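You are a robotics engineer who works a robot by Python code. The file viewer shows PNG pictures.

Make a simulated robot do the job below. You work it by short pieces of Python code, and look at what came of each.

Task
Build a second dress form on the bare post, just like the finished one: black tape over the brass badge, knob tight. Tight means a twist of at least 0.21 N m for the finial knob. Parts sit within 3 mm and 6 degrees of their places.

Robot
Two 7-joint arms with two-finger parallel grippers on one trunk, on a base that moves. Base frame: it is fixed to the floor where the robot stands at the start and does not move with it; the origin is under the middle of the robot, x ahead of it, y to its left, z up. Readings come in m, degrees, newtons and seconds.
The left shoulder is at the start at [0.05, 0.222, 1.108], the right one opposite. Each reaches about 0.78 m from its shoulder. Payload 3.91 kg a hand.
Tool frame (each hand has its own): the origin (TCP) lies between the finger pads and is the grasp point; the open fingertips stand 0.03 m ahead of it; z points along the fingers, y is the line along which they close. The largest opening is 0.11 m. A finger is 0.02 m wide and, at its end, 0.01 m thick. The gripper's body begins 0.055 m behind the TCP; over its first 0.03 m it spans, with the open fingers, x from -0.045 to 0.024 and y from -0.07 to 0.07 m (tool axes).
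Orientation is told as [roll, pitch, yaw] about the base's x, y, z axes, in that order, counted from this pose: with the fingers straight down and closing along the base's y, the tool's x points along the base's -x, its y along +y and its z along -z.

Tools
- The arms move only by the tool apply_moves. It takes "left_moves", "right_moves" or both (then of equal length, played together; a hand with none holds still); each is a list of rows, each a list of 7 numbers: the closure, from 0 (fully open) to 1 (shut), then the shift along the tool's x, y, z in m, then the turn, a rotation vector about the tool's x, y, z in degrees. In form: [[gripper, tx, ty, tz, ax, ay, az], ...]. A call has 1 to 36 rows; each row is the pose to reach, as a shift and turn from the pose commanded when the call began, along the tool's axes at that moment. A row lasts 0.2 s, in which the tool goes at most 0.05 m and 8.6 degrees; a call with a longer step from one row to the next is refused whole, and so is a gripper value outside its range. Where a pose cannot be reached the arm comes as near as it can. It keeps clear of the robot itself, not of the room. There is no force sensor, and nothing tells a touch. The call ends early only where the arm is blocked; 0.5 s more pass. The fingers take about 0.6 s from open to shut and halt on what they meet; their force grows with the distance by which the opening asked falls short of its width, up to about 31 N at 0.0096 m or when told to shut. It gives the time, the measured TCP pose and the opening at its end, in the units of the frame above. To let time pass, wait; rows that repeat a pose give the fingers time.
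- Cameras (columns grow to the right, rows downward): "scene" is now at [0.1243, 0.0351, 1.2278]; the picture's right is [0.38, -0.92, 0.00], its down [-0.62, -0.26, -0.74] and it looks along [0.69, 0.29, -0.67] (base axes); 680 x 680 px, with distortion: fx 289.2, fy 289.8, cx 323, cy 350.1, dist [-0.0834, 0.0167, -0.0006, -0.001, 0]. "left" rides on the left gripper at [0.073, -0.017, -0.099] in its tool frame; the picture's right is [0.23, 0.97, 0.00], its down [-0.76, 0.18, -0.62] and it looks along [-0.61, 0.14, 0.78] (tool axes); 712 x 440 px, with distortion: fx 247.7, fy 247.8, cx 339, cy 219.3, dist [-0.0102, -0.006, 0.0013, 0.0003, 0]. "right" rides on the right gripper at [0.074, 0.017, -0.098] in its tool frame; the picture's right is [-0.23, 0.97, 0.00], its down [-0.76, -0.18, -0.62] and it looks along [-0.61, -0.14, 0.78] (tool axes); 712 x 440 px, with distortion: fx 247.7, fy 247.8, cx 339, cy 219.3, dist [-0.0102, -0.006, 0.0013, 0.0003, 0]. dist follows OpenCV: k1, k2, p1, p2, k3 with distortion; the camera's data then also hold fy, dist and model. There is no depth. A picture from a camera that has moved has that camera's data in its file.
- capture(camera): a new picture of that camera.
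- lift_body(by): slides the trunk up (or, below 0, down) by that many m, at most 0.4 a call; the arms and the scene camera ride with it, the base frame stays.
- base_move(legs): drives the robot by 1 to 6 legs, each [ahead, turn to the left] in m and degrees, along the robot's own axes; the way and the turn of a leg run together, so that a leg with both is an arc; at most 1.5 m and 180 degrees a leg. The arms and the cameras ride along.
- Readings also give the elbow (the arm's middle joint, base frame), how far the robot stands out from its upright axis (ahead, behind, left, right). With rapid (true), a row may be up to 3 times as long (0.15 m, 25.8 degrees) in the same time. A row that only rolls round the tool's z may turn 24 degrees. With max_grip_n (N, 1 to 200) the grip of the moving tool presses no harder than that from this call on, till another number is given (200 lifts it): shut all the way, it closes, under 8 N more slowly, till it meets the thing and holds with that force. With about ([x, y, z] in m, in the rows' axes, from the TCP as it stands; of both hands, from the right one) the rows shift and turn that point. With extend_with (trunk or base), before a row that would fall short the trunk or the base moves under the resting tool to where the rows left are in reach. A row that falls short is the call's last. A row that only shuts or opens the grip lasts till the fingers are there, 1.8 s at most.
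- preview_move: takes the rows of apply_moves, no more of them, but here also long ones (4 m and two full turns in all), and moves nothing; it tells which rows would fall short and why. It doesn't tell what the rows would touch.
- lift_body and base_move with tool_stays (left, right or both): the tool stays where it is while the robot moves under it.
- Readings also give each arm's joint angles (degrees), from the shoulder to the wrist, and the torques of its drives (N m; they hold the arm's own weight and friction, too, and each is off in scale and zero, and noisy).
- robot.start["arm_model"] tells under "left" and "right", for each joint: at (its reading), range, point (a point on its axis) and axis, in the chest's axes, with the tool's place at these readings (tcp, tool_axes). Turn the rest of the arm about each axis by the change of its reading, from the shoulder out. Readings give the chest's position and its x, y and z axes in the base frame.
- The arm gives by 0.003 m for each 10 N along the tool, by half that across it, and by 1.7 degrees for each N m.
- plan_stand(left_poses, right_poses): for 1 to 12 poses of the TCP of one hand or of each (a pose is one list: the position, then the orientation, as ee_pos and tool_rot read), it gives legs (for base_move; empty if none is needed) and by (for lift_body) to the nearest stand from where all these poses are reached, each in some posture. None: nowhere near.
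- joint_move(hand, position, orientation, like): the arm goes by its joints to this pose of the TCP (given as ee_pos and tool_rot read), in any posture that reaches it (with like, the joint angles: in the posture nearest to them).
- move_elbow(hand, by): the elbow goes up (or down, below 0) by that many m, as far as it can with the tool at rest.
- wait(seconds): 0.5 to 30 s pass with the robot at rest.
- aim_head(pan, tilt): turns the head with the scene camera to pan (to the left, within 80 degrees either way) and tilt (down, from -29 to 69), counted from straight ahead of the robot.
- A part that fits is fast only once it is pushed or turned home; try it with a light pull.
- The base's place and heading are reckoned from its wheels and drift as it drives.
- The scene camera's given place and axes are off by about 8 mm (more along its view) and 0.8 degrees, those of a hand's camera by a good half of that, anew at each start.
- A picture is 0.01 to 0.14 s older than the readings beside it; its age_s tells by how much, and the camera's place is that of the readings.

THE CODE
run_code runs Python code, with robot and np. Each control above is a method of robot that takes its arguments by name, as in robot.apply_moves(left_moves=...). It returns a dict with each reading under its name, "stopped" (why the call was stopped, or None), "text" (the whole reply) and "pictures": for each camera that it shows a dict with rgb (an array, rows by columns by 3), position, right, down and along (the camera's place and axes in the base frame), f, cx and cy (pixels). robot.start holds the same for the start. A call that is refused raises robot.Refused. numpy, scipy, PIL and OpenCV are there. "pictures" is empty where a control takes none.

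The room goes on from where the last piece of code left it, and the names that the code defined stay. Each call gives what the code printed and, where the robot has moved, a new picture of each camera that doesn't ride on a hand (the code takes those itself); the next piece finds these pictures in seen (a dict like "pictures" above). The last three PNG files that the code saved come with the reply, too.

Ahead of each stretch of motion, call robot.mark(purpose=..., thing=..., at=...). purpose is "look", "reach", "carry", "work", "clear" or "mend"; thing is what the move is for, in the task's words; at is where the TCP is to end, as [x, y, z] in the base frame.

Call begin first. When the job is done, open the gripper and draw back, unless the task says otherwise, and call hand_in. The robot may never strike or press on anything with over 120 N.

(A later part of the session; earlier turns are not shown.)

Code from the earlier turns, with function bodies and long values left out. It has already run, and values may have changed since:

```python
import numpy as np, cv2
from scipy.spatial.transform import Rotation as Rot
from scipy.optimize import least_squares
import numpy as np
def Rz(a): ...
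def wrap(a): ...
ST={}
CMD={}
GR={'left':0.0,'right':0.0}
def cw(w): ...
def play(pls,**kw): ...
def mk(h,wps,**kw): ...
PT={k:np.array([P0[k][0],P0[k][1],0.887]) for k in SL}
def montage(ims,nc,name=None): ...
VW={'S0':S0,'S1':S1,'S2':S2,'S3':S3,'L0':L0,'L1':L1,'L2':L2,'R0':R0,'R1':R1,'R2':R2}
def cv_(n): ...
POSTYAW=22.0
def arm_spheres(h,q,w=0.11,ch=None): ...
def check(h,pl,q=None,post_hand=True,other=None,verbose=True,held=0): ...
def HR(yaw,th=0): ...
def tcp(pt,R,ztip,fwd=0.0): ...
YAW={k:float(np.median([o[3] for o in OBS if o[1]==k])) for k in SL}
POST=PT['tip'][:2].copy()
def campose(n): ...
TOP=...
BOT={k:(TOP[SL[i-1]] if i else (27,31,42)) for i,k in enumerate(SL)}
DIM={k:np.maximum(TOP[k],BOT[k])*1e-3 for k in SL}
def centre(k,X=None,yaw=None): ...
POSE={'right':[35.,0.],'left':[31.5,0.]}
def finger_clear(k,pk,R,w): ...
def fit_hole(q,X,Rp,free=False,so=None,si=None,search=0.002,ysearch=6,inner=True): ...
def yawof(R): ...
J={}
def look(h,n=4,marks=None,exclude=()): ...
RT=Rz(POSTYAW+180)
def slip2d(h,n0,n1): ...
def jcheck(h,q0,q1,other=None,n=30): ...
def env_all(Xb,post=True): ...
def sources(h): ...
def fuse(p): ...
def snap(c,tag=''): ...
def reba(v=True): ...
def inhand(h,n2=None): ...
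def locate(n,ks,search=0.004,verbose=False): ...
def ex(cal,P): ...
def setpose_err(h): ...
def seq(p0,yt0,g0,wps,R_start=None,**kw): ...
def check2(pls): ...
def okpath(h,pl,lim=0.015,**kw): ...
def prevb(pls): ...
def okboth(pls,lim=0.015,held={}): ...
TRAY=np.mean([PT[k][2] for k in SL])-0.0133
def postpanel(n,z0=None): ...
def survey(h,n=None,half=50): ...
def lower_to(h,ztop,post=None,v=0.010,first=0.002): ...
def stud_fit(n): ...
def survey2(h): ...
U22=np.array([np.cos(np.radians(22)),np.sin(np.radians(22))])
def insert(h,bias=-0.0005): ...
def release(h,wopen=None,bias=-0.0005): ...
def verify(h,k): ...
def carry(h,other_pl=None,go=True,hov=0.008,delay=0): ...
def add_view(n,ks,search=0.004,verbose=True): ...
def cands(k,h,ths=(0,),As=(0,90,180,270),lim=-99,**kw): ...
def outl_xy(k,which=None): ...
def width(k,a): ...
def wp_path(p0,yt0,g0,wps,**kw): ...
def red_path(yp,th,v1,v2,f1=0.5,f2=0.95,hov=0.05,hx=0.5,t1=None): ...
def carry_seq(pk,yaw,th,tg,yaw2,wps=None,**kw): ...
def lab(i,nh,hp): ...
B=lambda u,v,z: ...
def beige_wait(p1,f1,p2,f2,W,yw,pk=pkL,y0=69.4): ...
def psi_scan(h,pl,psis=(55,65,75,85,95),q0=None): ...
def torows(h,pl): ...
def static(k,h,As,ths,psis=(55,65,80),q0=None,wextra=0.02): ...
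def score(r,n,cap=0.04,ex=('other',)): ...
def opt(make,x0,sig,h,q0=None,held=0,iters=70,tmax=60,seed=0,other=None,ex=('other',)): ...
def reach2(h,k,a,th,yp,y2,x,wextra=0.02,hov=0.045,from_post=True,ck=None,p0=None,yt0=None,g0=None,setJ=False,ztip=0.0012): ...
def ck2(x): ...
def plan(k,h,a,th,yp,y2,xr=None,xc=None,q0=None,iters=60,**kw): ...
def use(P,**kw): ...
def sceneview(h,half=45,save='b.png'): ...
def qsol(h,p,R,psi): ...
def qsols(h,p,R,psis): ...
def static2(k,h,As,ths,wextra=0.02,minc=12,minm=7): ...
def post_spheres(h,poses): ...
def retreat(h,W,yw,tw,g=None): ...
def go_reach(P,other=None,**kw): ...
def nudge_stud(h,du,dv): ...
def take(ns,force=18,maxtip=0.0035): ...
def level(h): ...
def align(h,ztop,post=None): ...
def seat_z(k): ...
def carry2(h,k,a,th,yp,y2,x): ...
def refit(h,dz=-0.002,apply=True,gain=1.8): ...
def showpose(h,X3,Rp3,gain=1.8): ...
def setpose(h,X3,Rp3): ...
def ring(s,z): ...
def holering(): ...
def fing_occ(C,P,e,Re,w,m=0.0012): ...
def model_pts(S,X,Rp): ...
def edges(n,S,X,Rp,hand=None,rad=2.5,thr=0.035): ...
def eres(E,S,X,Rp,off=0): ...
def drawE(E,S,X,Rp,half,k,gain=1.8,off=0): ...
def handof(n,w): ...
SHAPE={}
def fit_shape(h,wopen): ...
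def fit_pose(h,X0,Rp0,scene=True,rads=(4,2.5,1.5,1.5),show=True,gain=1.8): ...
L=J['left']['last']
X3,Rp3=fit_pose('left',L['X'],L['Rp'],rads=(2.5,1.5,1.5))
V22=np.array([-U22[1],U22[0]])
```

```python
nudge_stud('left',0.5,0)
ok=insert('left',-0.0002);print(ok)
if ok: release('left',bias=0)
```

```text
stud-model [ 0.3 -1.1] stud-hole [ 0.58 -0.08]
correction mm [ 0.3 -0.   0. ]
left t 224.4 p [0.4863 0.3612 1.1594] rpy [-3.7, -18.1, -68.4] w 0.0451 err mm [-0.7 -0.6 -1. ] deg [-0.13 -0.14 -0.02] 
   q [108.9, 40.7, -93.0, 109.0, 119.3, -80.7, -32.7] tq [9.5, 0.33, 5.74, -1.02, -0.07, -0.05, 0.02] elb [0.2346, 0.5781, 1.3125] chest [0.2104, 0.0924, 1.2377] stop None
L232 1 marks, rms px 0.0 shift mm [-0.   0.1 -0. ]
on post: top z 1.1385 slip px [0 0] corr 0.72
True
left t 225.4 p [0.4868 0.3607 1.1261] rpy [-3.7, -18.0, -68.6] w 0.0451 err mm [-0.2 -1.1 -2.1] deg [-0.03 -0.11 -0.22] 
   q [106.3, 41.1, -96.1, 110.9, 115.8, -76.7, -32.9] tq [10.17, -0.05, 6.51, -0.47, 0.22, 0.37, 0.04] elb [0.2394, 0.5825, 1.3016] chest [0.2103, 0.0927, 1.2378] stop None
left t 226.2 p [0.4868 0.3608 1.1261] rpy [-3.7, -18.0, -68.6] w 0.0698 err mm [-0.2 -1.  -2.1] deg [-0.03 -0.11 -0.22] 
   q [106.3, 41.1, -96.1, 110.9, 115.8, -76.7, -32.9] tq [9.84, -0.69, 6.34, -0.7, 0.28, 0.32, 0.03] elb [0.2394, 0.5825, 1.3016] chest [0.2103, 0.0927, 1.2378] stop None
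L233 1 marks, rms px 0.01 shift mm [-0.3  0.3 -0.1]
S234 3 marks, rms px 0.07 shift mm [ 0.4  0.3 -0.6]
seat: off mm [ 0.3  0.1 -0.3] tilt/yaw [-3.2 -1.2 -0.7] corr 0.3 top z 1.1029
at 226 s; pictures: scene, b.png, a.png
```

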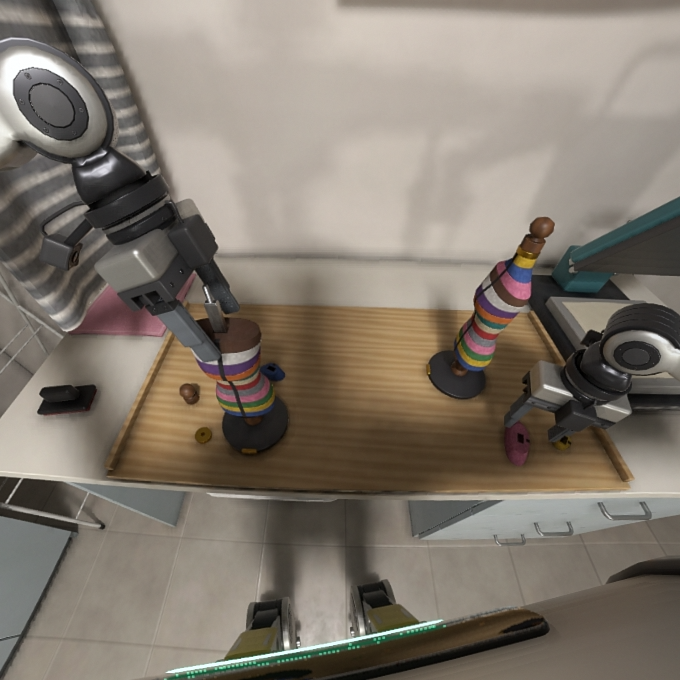

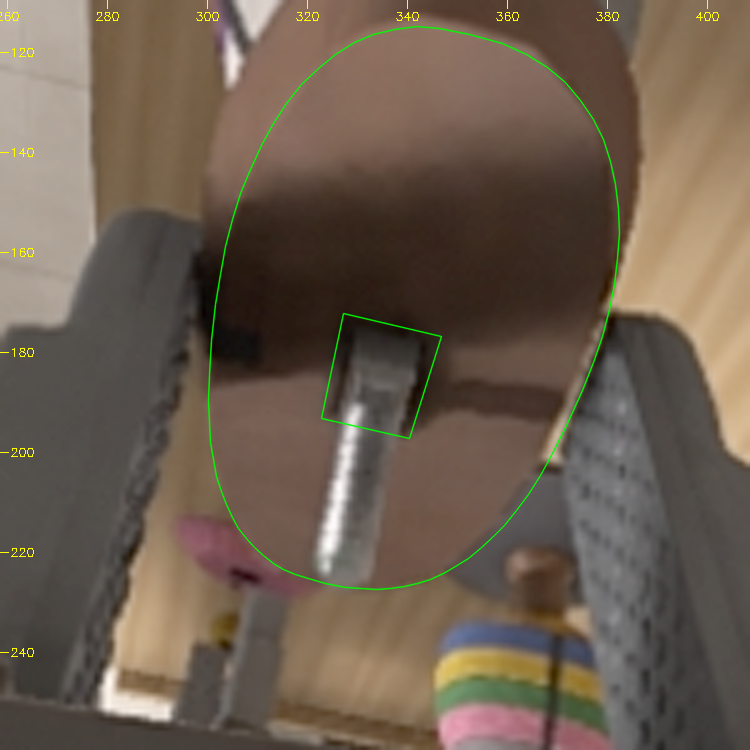

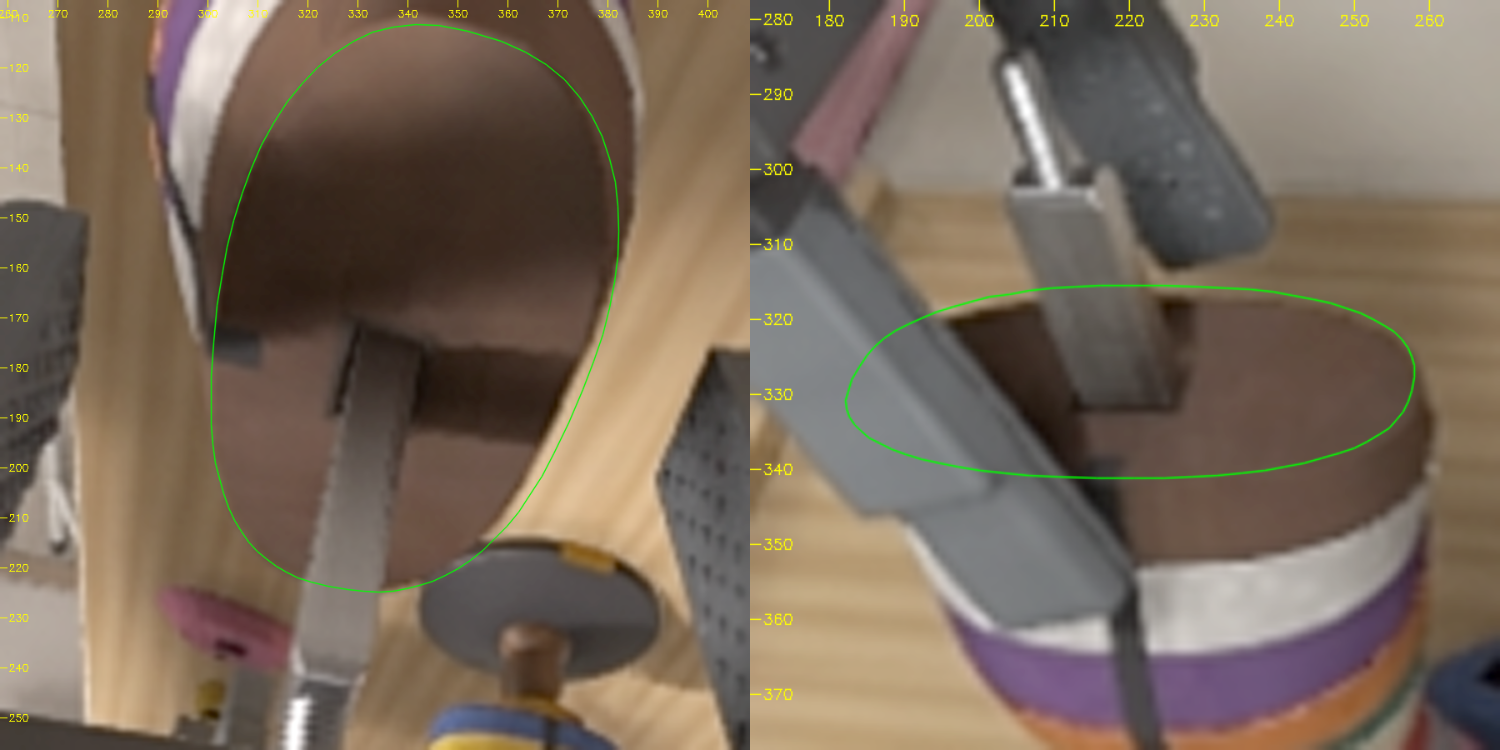

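```python
def shape_from(k,names,S0=None,pri=0.3):
    S0=np.array([*TOP[k],2.2,*BOT[k],2.3],float) if S0 is None else np.array(S0,float);S=S0.copy();V=[]
    for n in names:
        X,Rp,er,_=fit_hole(cv_(n),PT[k],Rz(YAW[k]),search=0.002,ysearch=3);V.append((n,X,Rp));print(n,((X-PT[k])*1e3).round(1),round(wrap(yawof(Rp)-YAW[k]),1),er)
    for rad in(4,2.5,1.5):
        Es=[edges(n,S,X,Rp,None,rad if VW[n]['cam']!='scene' else min(rad,2)) for n,X,Rp in V]
        s=least_squares(lambda S:np.r_[np.concatenate([eres(E,S,X,Rp) for E,(n,X,Rp) in zip(Es,V)]),(S-S0)/[2,2,2,.3,2,2,2,.3]*pri],S,loss='cauchy',f_scale=0.4);S=s.x
    print(k,'shape',S.round(2),'taper',np.degrees(np.arctan((S[4:7]-S[:3])/13.5)).round(1));SHAPE[k]=S
    return [drawE(E,S,X,Rp,60 if VW[n]['cam']!='scene' else 30,6 if VW[n]['cam']!='scene' else 12,1.5) for E,(n,X,Rp) in zip(Es,V)]
nr=look('right')
ims=shape_from('pinkS',[nr,'R183'])+shape_from('blueS',['R190','R213'])+shape_from('yelS',[nr])
montage([cv2.resize(i,(560,560)) for i in ims],3,'a.png')
```

```text
R235 2 marks, rms px 0.03 shift mm [ 0.1 -0.4 -0.2]
R235 [0.  0.1 0. ] 0.0 0.15
R183 [-2.   0.3  0. ] -0.6 0.13
pinkS shape [15.32 17.1  27.91  2.38 18.9  20.9  44.98  2.38] taper [14.8 15.7 51.7]
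R190 [-0.   0.1  0. ] -1.3 0.18
R213 [-0.3  0.1  0. ] 0.2 0.2
blueS shape [13.13 13.81 14.17  2.36 15.29 16.95 27.95  2.28] taper [ 9.1 13.1 45.6]
R235 [-0.1  0.   0. ] 1.0 0.25
yelS shape [12.03 13.19 12.97  2.3  13.   14.18 14.13  2.37] taper [4.1 4.2 4.9]
at 226 s; pictures: a.png
```

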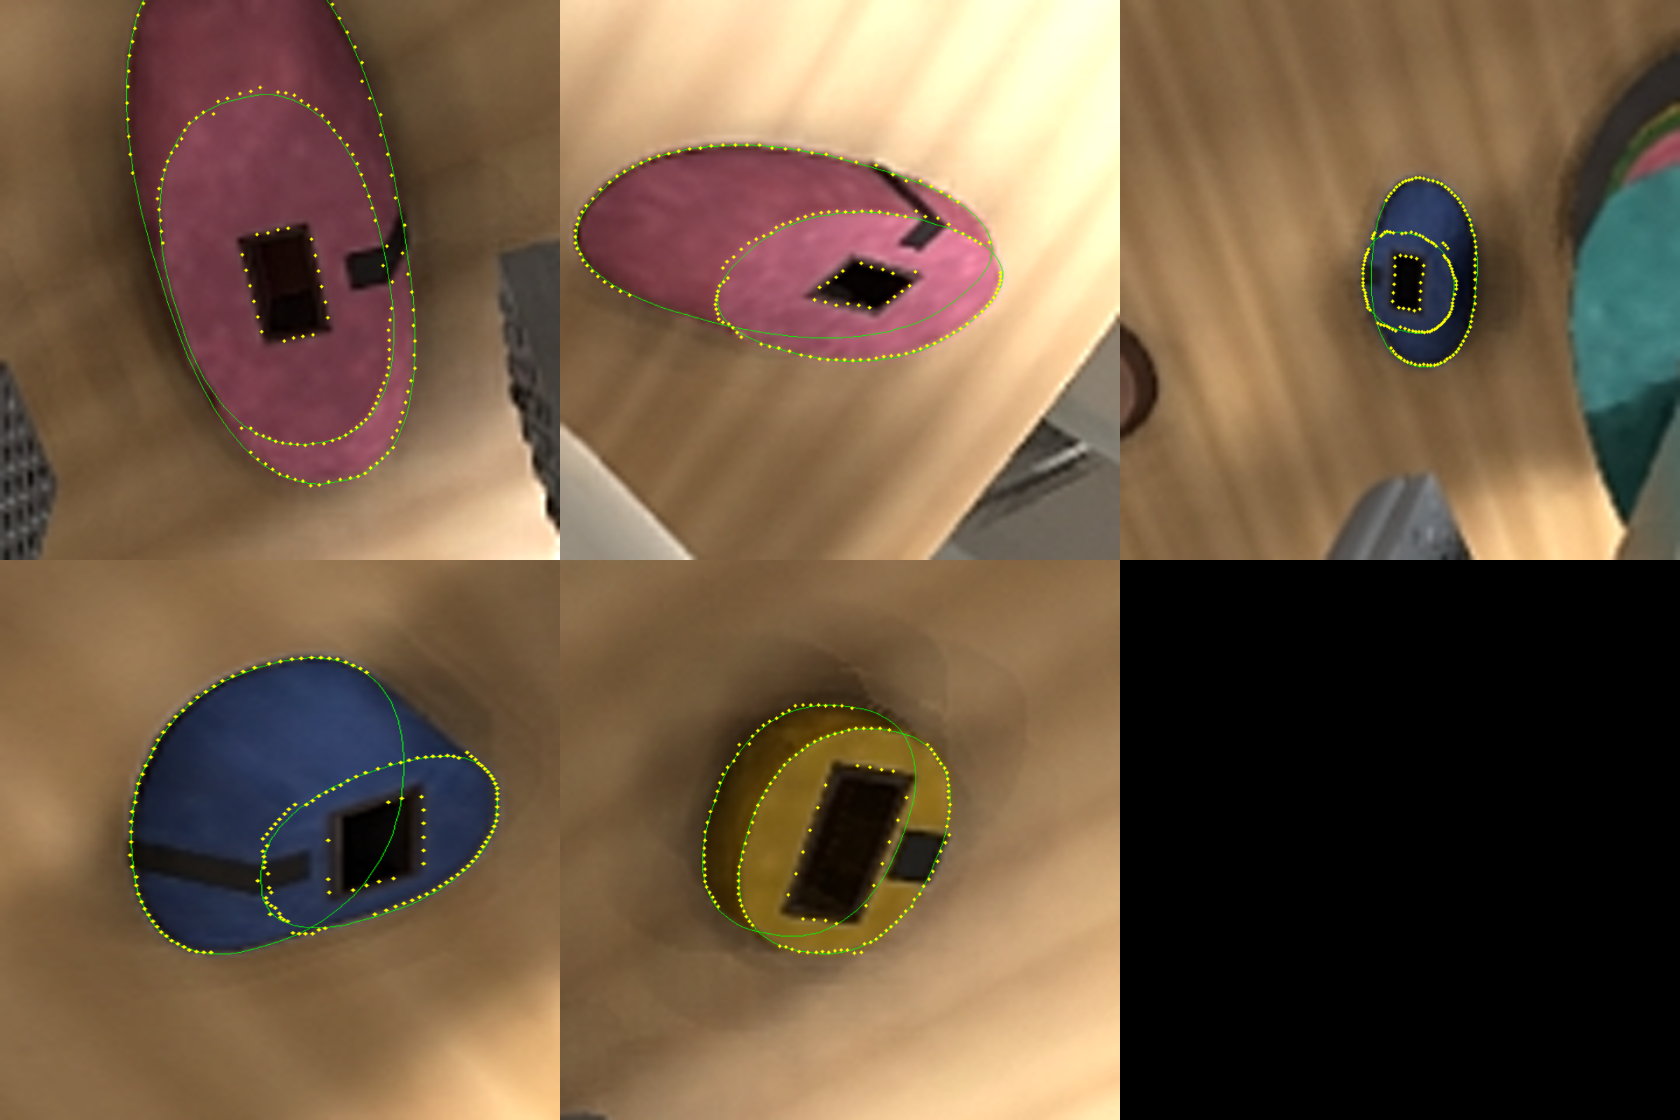

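```python
for k in('pinkS','blueS','yelS'):
    S=SHAPE[k];TOP[k]=tuple(S[:3].round(1));BOT[k]=tuple(S[4:7].round(1));DIM[k]=np.maximum(S[:3],S[4:7])*1e-3
J['right']['ztip']=0.0007
robot.mark(purpose="reach",thing='pink shoulder slice',at=J['right']['pk'].tolist())
print(take({'right':nr},maxtip=0.0024))
```

```text
pinkS [0.  0.1 0. ] dyaw 0.0 fit 0.15
right 4 rows; end q [  74.   91. -108.  127.   68.  -63. -109.] psi 72 jm [80. 52. 28. 14. 91. 44. 61.] {'form/hand': (55, 2)}
right t 227.5 p [ 0.6296 -0.0841  0.9014] rpy [0.0, 0.1, -179.4] w 0.0608 err mm [ 1.2  0.5 -0.8] deg [ 0.19 -0.15 -0.05] 
   q [85.0, 91.3, -118.8, 126.6, 68.1, -63.4, -108.6] tq [3.29, 1.76, 3.3, 1.53, 0.15, 0.06, -0.25] elb [0.5338, -0.3177, 1.2251] chest [0.2102, 0.0927, 1.2378] stop None
R236 2 marks, rms px 0.11 shift mm [0.1 0.2 0.1]
pinkS before grip: centre in tool [-0.  -0.7 17.8] tip over tray 0.9 fit 0.13
right t 228.6 p [ 0.6294 -0.0839  0.9014] rpy [0.0, 0.1, -179.2] w 0.0388 err mm [ 1.   0.7 -0.8] deg [ 0.19 -0.15  0.15] 
   q [85.0, 91.2, -118.7, 126.5, 68.5, -63.4, -109.0] tq [3.68, 1.76, 3.57, 0.29, -0.28, -0.21, -0.19] elb [0.5338, -0.3177, 1.2251] chest [0.21, 0.0929, 1.2378] stop None
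R237 1 marks, rms px 0.01 shift mm [ 0.6  0.1 -0.1]
hole fit 0.15 face fit [-0.02 -0.06 -0.09  0.04 -0.57  0.16] 0.98
in hand: hole [0.0002 0.0009 0.0178] moved [0.2 0.6 0.1] turned [ 0.  -0.6 -0. ] width 0.0388 expected 0.0398
True
at 229 s; pictures: scene, c.png
```

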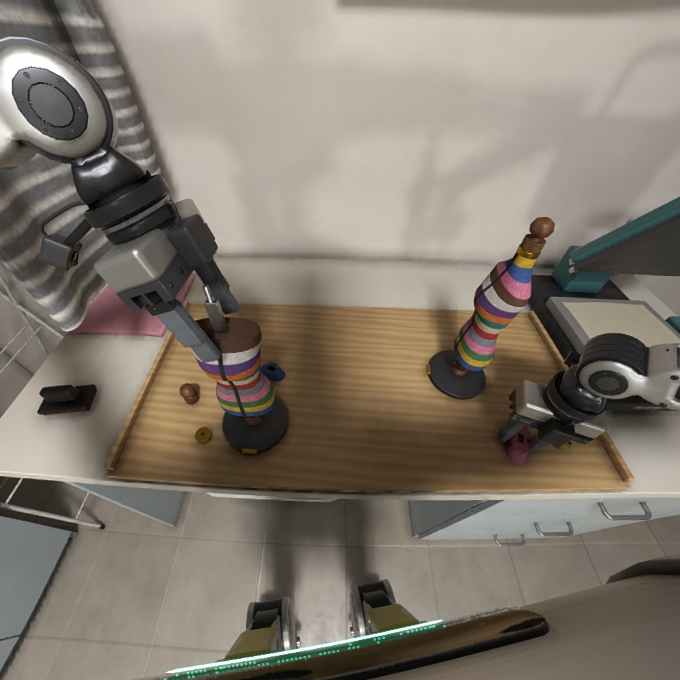

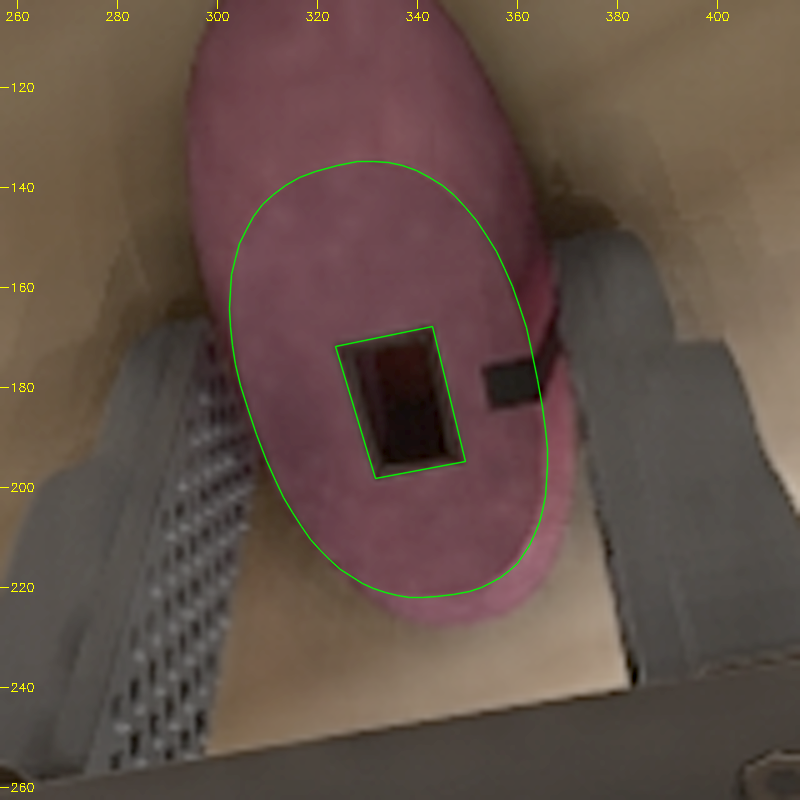

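```python
robot.mark(purpose="carry",thing='pink shoulder slice onto the post',at=[POST[0],POST[1],1.135])
pL=mk('left',[(np.r_[CMD['left'][0][:2],1.225],CMD['left'][1],GR['left'])]);pR=mk('right',[(CMD['right'][0]+[0,0,0.015],CMD['right'][1],1)],nrows=len(pL))
check('left',pL);play({'left':pL,'right':pR})
def inhand_check(h,scene=False):
    j=J[h];n=look(h);e,Re=campose(n);X=e+Re@j['hole'];Rp=Re@j['Rp'];j['last']=dict(n=n,e=e,Re=Re,X=X,Rp=Rp)
    if scene: j['last']['ns']=look('scene')
    X3,Rp3=fit_pose(h,X,Rp,scene=scene,rads=(3,2,1.5));print('moved in hand mm',(Re.T@(X3-X)*1e3).round(2),'turned',Rot.from_matrix(Re.T@Rp3@Rp.T@Re).as_rotvec(degrees=True).round(1),'w',ST[h+'_gripper_width'],slip2d(h,j['n2'],n));return X3,Rp3
X3,Rp3=inhand_check('right')
```

```text
left 4 rows; end q [115.  38. -89. 103. 126. -88. -32.] psi 85 jm [ 55.  61.  52.  34.  38.  27. 139.] {'stack/hand': (18, 0)}
left t 229.9 p [0.4859 0.361  1.2225] rpy [-3.7, -18.0, -68.6] w 0.0698 err mm [-1.1 -0.8 -2.5] deg [-0.03 -0.11 -0.22] 
   q [114.5, 38.8, -89.1, 103.8, 125.5, -87.7, -32.3] tq [9.33, -1.12, 6.14, -1.66, 0.23, 0.37, 0.0] elb [0.238, 0.5714, 1.3415] chest [0.2106, 0.0925, 1.2386] stop None
right t 229.9 p [ 0.6287 -0.0845  0.9166] rpy [0.0, 0.2, -179.2] w 0.0388 err mm [ 0.3  0.1 -0.6] deg [ 0.2  -0.25  0.15] 
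   q [86.0, 93.0, -116.9, 128.2, 69.9, -66.0, -109.9] tq [4.62, 1.73, 4.4, 1.23, -0.01, -0.04, -0.19] elb [0.5251, -0.3234, 1.2322] chest [0.2106, 0.0925, 1.2386] stop None
R238 1 marks, rms px 0.01 shift mm [ 0.4  0.3 -0.1]
pose [ 0.6293 -0.0852  0.898 ] tilt (along,across) [0.2 0.6] yaw 68.5 scene off [0. 0.] n 172 med 0.17
moved in hand mm [-0.33 -0.29  0.83] turned [-0.1  0.1  0.2] w 0.0388 (array([0, 0]), np.float64(0.88))
at 230 s; pictures: scene, a.png
```

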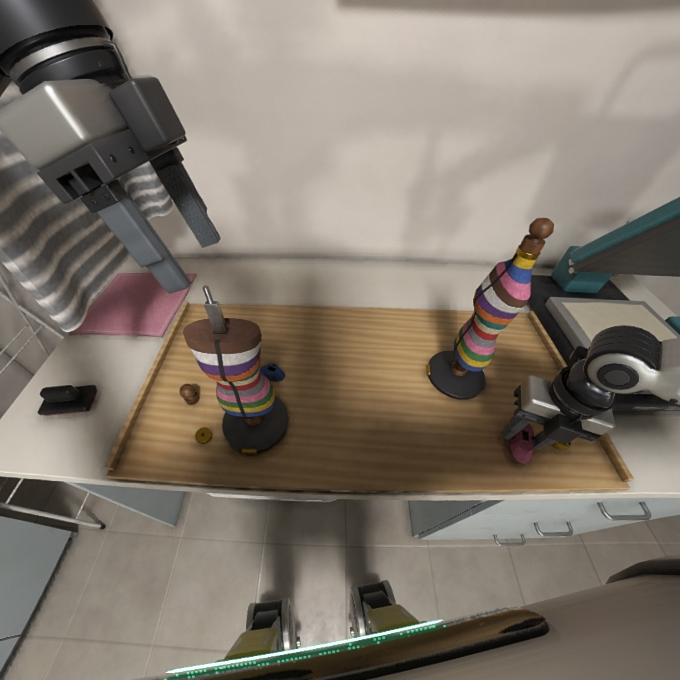

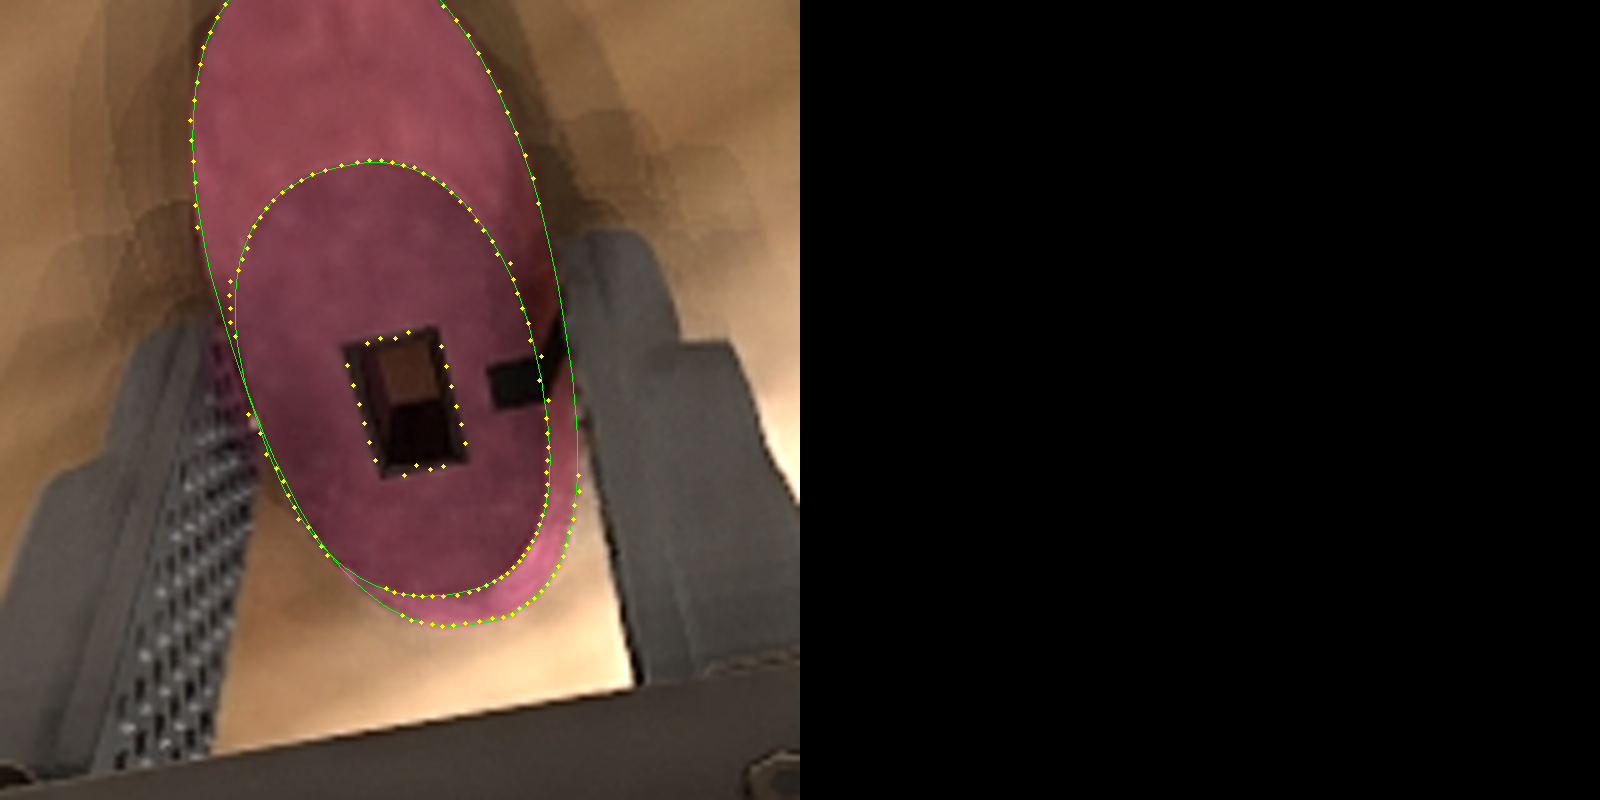

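```python
plL=wp_path(CMD['left'][0],POSE['left'],GR['left'],[(B(0.505,0.32,1.225),-38,12,cw(0.08))])
J['right']['ck']['wps'][0]=(1,(0,0,0.03),0,0)
ok=carry('right',{'left':plL});print(ok)
if ok:
    POSE['left']=[-38,12];survey('right')
```

```text
right 23 rows; end q [120.   0. -95.  82. 120. -90.   0.] psi 66 jm [48. 23. 33. 10. 42. 11. 60.] {'form/hand': (43, 3), 'post/hand': (50, 16), 'form/held': (38, 6), 'other': (-26, 20)}
left 6 rows; end q [125.  72. -92. 121. 120. -98. -14.] psi 97 jm [ 45.  64.  55.  23.  38.  17. 141.] {'shirt/hand': (61, 3), 'post/hand': (52, 1)}
between arms mm 75
preview: every row is in reach
right t 234.8 p [0.4892 0.3515 1.2048] rpy [-0.7, 0.2, 112.1] w 0.0388 err mm [ 1.3 -1.8 -0.5] deg [ 0.   -0.17 -0.  ] 
   q [120.0, 0.3, -94.7, 82.4, 119.6, -90.1, 0.1] tq [11.79, 4.02, 5.06, -2.91, -0.1, 0.06, -0.13] elb [0.5811, 0.0785, 1.3851] chest [0.2107, 0.0926, 1.2379] stop None
left t 234.8 p [0.3571 0.4788 1.2273] rpy [0.2, -12.0, -37.9] w 0.0801 err mm [ 0.3 -0.9  2.3] deg [ 0.15 -0.12  0.14] 
   q [124.6, 71.2, -91.0, 121.0, 119.9, -99.0, -13.8] tq [6.0, -3.85, 5.1, -1.76, 0.12, 0.29, 0.0] elb [0.072, 0.5931, 1.3005] chest [0.2107, 0.0926, 1.2379] stop None
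True
R239 1 marks, rms px 0.02 shift mm [-0.9  0.3 -0. ]
slip px [0 0] 0.57
hole [0.4878 0.3521 1.1869] post-hole mm [-0.44  0.76] yaw err 0.1 tilt [-0.2  0. ]
S240 2 marks, rms px 0.05 shift mm [ 0.4  0.2 -0.5]
post edges [np.float64(0.0011), array([0.9923, 0.1236]), np.float64(0.0117), np.float64(0.0105)]
at 235 s; pictures: scene, a.png
```

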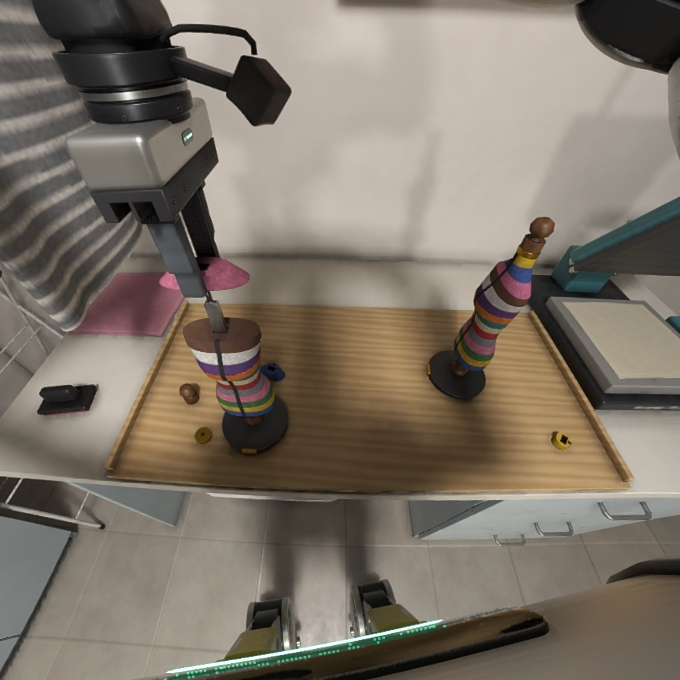

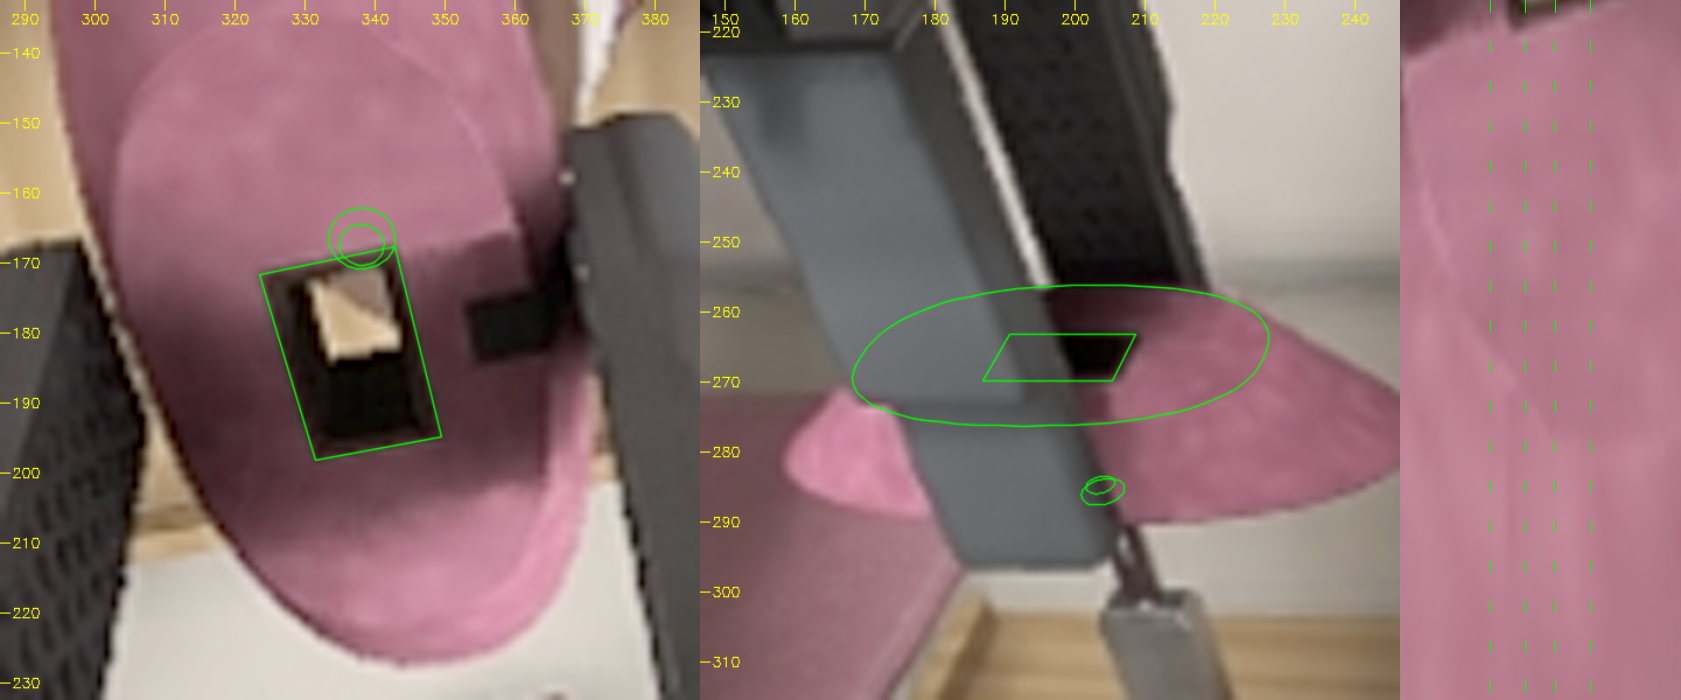

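```python
lower_to('right',1.1605,POST-0.0006*U22);n=survey2('right')
```

```text
correction mm [ -0.9   0.5 -26.4] deg [ 0.   0.2 -0.1]
right t 236.0 p [0.4875 0.3538 1.1797] rpy [-0.7, 0.1, 112.1] w 0.0388 err mm [ 0.5 -0.1  0.8] deg [ 0.08 -0.32  0.06] 
   q [117.7, 0.3, -96.0, 84.9, 117.4, -87.4, 1.8] tq [11.45, 3.58, 5.15, -2.82, -0.06, 0.02, -0.16] elb [0.5837, 0.0793, 1.3749] chest [0.2107, 0.0925, 1.2379] stop None
R241 1 marks, rms px 0.03 shift mm [-0.9 -0.4 -0.1]
slip px [0 0] 0.97 hole [0.4857 0.3526 1.162 ] stud-model mm [-0.6  0.1] 1.28 stud-hole (along,across) [1.13 0.02] yaw err 0.0 tilt [-0.2 -0.1]
at 236 s; pictures: scene, a.png
```

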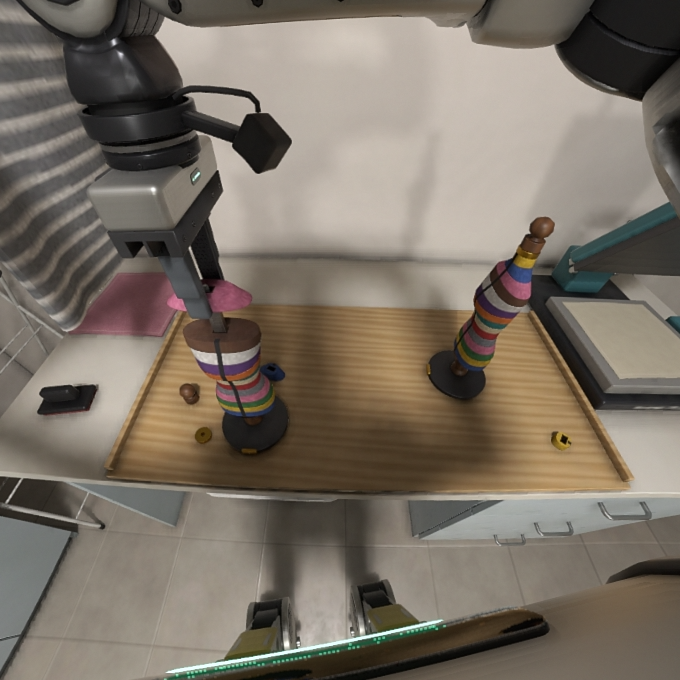

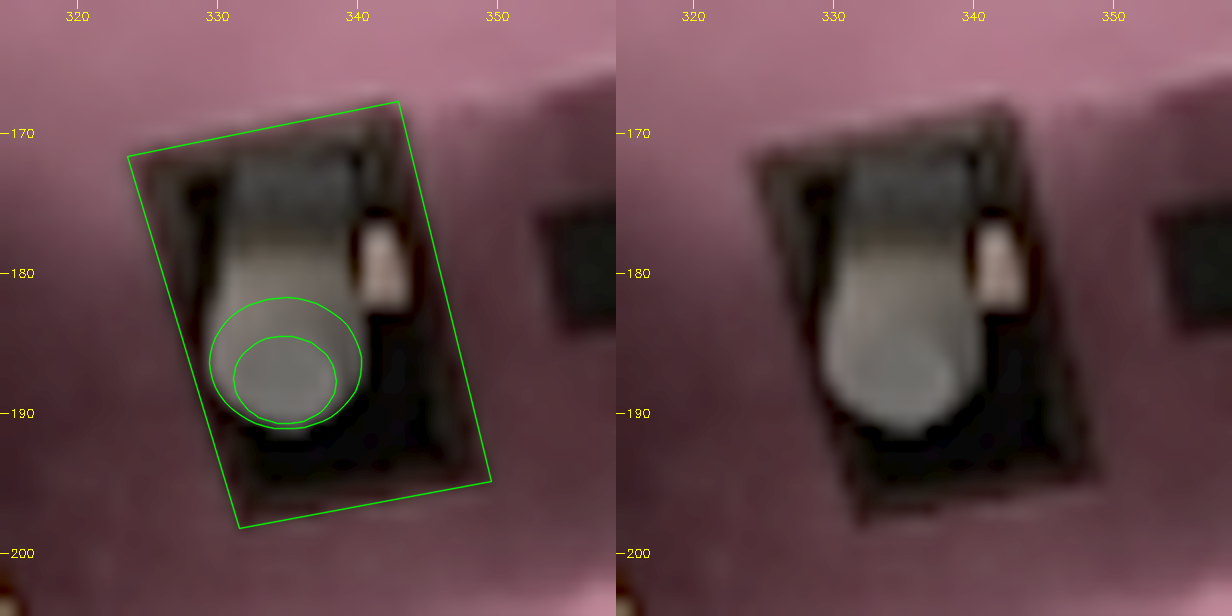

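```python
ok=insert('right',-0.0005);print(ok)
if ok: release('right',bias=-0.0002)
```

```text
correction mm [ 0.6  0.3 -0. ]
right t 237.4 p [0.4876 0.3538 1.1549] rpy [-0.3, 0.2, 112.3] w 0.0388 err mm [-0.1 -0.4 -1. ] deg [-0.11 -0.14  0.3 ] 
   q [115.9, 0.2, -98.6, 86.2, 116.4, -84.2, 1.9] tq [11.52, 4.0, 4.9, -3.16, -0.34, 0.06, -0.18] elb [0.5899, 0.0835, 1.3661] chest [0.2105, 0.0923, 1.2384] stop None
R242 1 marks, rms px 0.02 shift mm [-0.4 -0.4 -0.1]
on post: top z 1.1369 slip px [0 0] corr 0.85
True
right t 238.2 p [0.4886 0.3538 1.1391] rpy [-0.3, 0.2, 112.3] w 0.0388 err mm [ 1.  -0.3  0.3] deg [-0.11 -0.14  0.3 ] 
   q [114.4, 0.2, -99.6, 87.4, 114.8, -82.6, 2.7] tq [11.56, 2.95, 5.22, -2.65, -0.06, 0.06, -0.17] elb [0.592, 0.086, 1.3584] chest [0.2107, 0.0924, 1.2384] stop None
right t 239.0 p [0.4874 0.3535 1.139 ] rpy [-0.3, 0.2, 112.3] w 0.06 err mm [-0.2 -0.6  0.2] deg [-0.11 -0.14  0.3 ] 
   q [114.4, 0.2, -99.5, 87.3, 114.8, -82.7, 2.7] tq [12.07, 3.58, 5.26, -2.83, -0.02, -0.01, -0.17] elb [0.592, 0.086, 1.3584] chest [0.2107, 0.0925, 1.2384] stop None
R243 1 marks, rms px 0.01 shift mm [-0.5 -0.  -0. ]
S244 2 marks, rms px 0.05 shift mm [ 0.4  0.2 -0.5]
seat: off mm [0.7 1.9 3.6] tilt/yaw [ 0.9  2.  -0. ] corr 0.44 top z 1.1203
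at 239 s; pictures: scene, b.png, a.png
```

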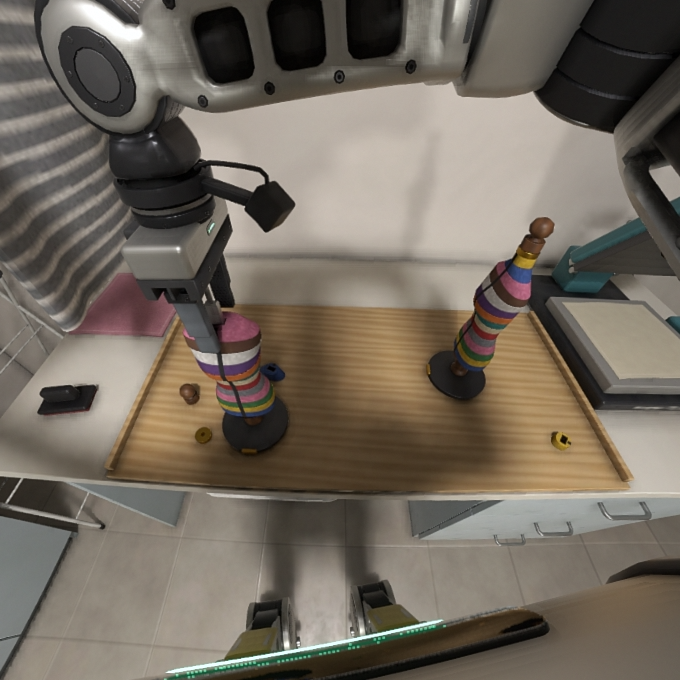

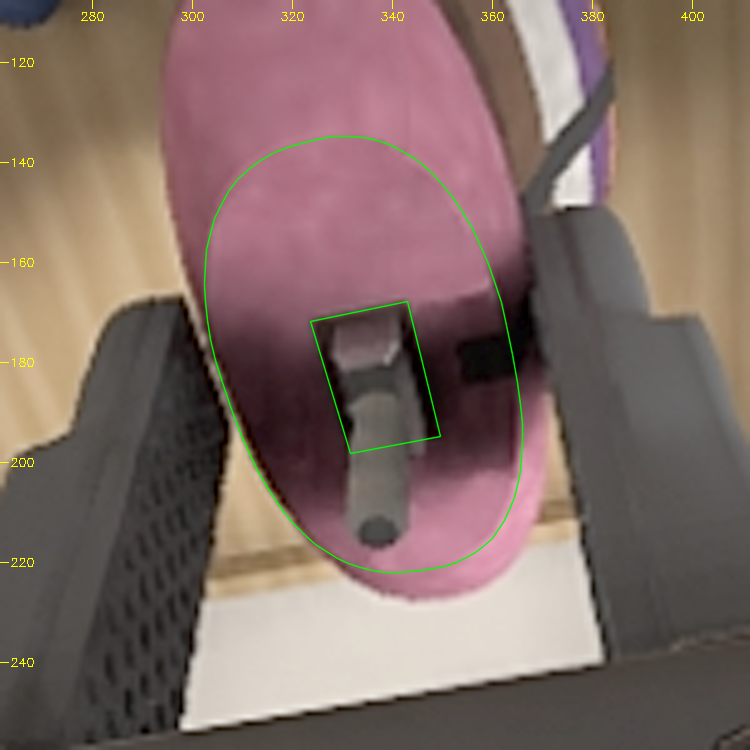

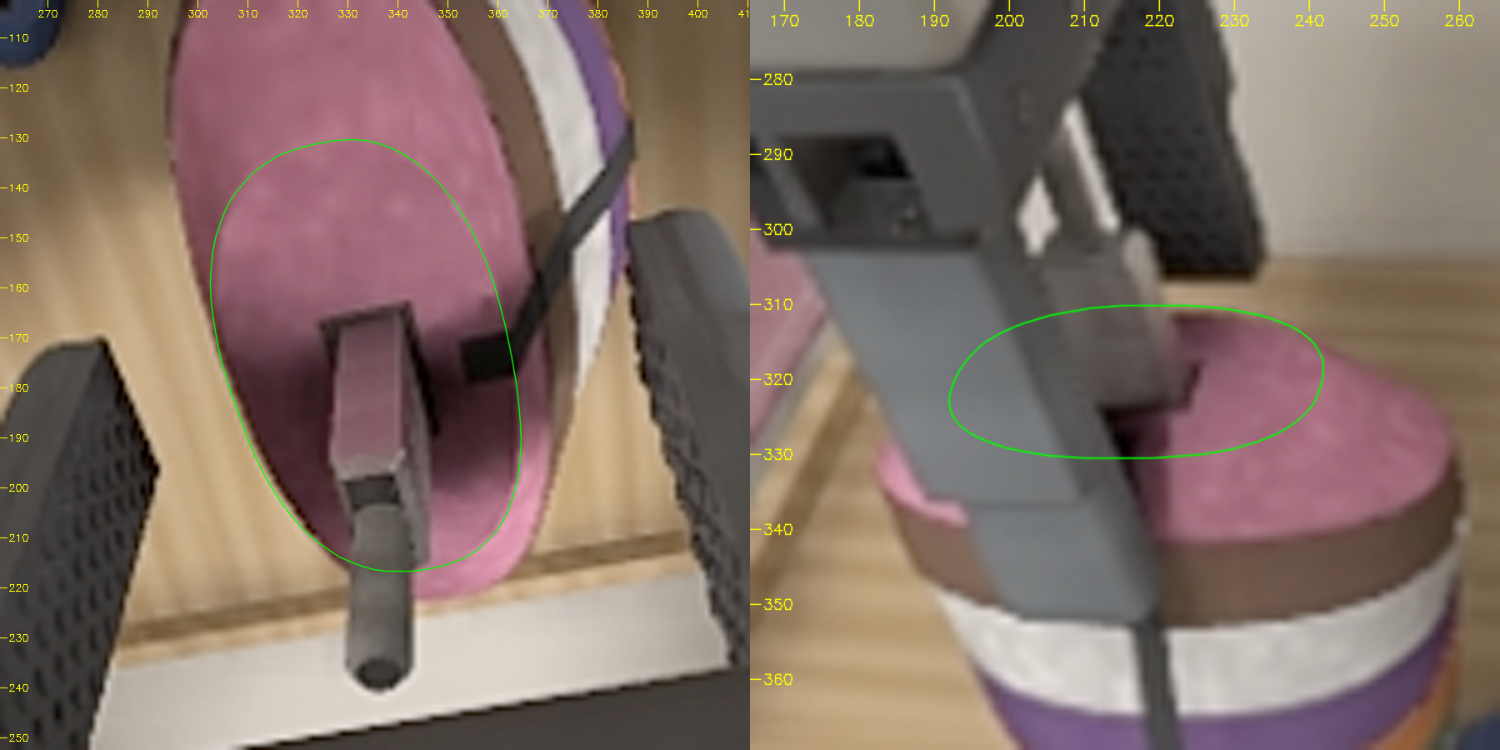

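```python
def hand_pts(h,w=0.11):
    L=[[x,y,z,0.0] for x in(-0.026,0,0.024) for y in np.linspace(-0.07,0.07,7) for z in(-0.055,-0.08,-0.103)]+[[-0.045,y,z,0.0] for y in(-0.035,0,0.035) for z in(-0.055,-0.08,-0.103)]
    L+=[[0.078,-0.017 if h=='left' else 0.017,-0.108,0.024],[0.045,0,-0.125,0.015],[0,0,-0.125,0.036],[0,0,-0.155,0.034],[0,0,-0.19,0.038]]
    L+=[[0,s*(w/2+0.007),z,0.011] for s in(-1,1) for z in(-0.04,-0.02,0,0.019)]
    return np.array(L)
qn=np.array([90,20,-120,70,100,-60,90.])
for th in(0,-8,-15):
  for off in(0.0,0.012,0.02):
    yp=YAW['blueS']+90;R=HR(yp,th);o=Rz(YAW['blueS'])@[off,0,0];w=width('blueS',270)+0.016+2*off;pk=tcp(centre('blueS')+o,R,TRAY+0.0008);out=[]
    for q,ps in qsols('left',pk,R,(60,75,90)):
        A,nh=arm_spheres('left',q,w);dd=env_all(A[:,:3]);up=A[:,2]>0.93;d=np.minimum(dd['stack'],dd['post'])-A[:,3];ii=np.where(up[:nh])[0];i=ii[d[:nh][up[:nh]].argmin()]
        out.append((int(ps),'hand',round(d[i]*1e3),'arm',round(d[nh:].min()*1e3),'shirt',round((dd['shirt']-A[:,3]).min()*1e3)))
    print(th,off,round(w,3),out,hand_pts('left',w)[i],finger_clear('blueS',pk,R,w),q.round())
```

```text
0 0.0 0.048 [(60, 'hand', 0, 'arm', 18, 'shirt', 53), (75, 'hand', 0, 'arm', 12, 'shirt', 50), (90, 'hand', 0, 'arm', 6, 'shirt', 57)] [ 0.024  0.07  -0.055  0.   ] (12, 'base') [ 76.  16. -97.  78.  78. -76. 121.]
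0 0.012 0.072 [(60, 'hand', 10, 'arm', 21, 'shirt', 58), (75, 'hand', 10, 'arm', 16, 'shirt', 52), (90, 'hand', 10, 'arm', 9, 'shirt', 57)] [ 0.024  0.07  -0.055  0.   ] (12, 'base') [ 76.  14. -97.  74.  79. -76. 119.]
0 0.02 0.088 [(60, 'hand', 18, 'arm', 24, 'shirt', 61), (75, 'hand', 18, 'arm', 19, 'shirt', 55), (90, 'hand', 18, 'arm', 12, 'shirt', 59)] [ 0.024  0.07  -0.055  0.   ] (12, 'base') [ 76.  13. -97.  71.  80. -76. 117.]
-8 0.0 0.048 [(60, 'hand', 3, 'arm', 33, 'shirt', 49), (75, 'hand', 3, 'arm', 30, 'shirt', 47), (90, 'hand', 3, 'arm', 24, 'shirt', 52)] [ 0.024  0.07  -0.055  0.   ] (12, 'base') [ 75.  19. -96.  76.  86. -73. 114.]
-8 0.012 0.072 [(60, 'hand', 14, 'arm', 35, 'shirt', 52), (75, 'hand', 14, 'arm', 32, 'shirt', 50), (90, 'hand', 14, 'arm', 26, 'shirt', 53)] [ 0.024  0.07  -0.055  0.   ] (12, 'base') [ 75.  16. -96.  72.  87. -73. 112.]
-8 0.02 0.088 [(60, 'hand', 21, 'arm', 37, 'shirt', 55), (75, 'hand', 21, 'arm', 34, 'shirt', 51), (90, 'hand', 21, 'arm', 28, 'shirt', 55)] [ 0.024  0.07  -0.055  0.   ] (12, 'base') [ 75.  15. -96.  69.  88. -73. 111.]
-15 0.0 0.048 [(60, 'hand', 7, 'arm', 46, 'shirt', 45), (75, 'hand', 7, 'arm', 45, 'shirt', 44), (90, 'hand', 7, 'arm', 40, 'shirt', 47)] [ 0.024  0.07  -0.055  0.   ] (12, 'base') [ 75.  20. -95.  73.  94. -71. 107.]
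-15 0.012 0.072 [(60, 'hand', 18, 'arm', 49, 'shirt', 49), (75, 'hand', 18, 'arm', 45, 'shirt', 45), (90, 'hand', 18, 'arm', 41, 'shirt', 49)] [ 0.024  0.07  -0.055  0.   ] (12, 'base') [ 75.  18. -95.  69.  95. -71. 105.]
-15 0.02 0.088 [(60, 'hand', 25, 'arm', 50, 'shirt', 51), (75, 'hand', 25, 'arm', 46, 'shirt', 47), (90, 'hand', 25, 'arm', 42, 'shirt', 51)] [ 0.024  0.07  -0.055  0.   ] (12, 'base') [ 75.  16. -95.  66.  95. -72. 104.]
at 239 s; pictures: none, as the robot has not moved
```

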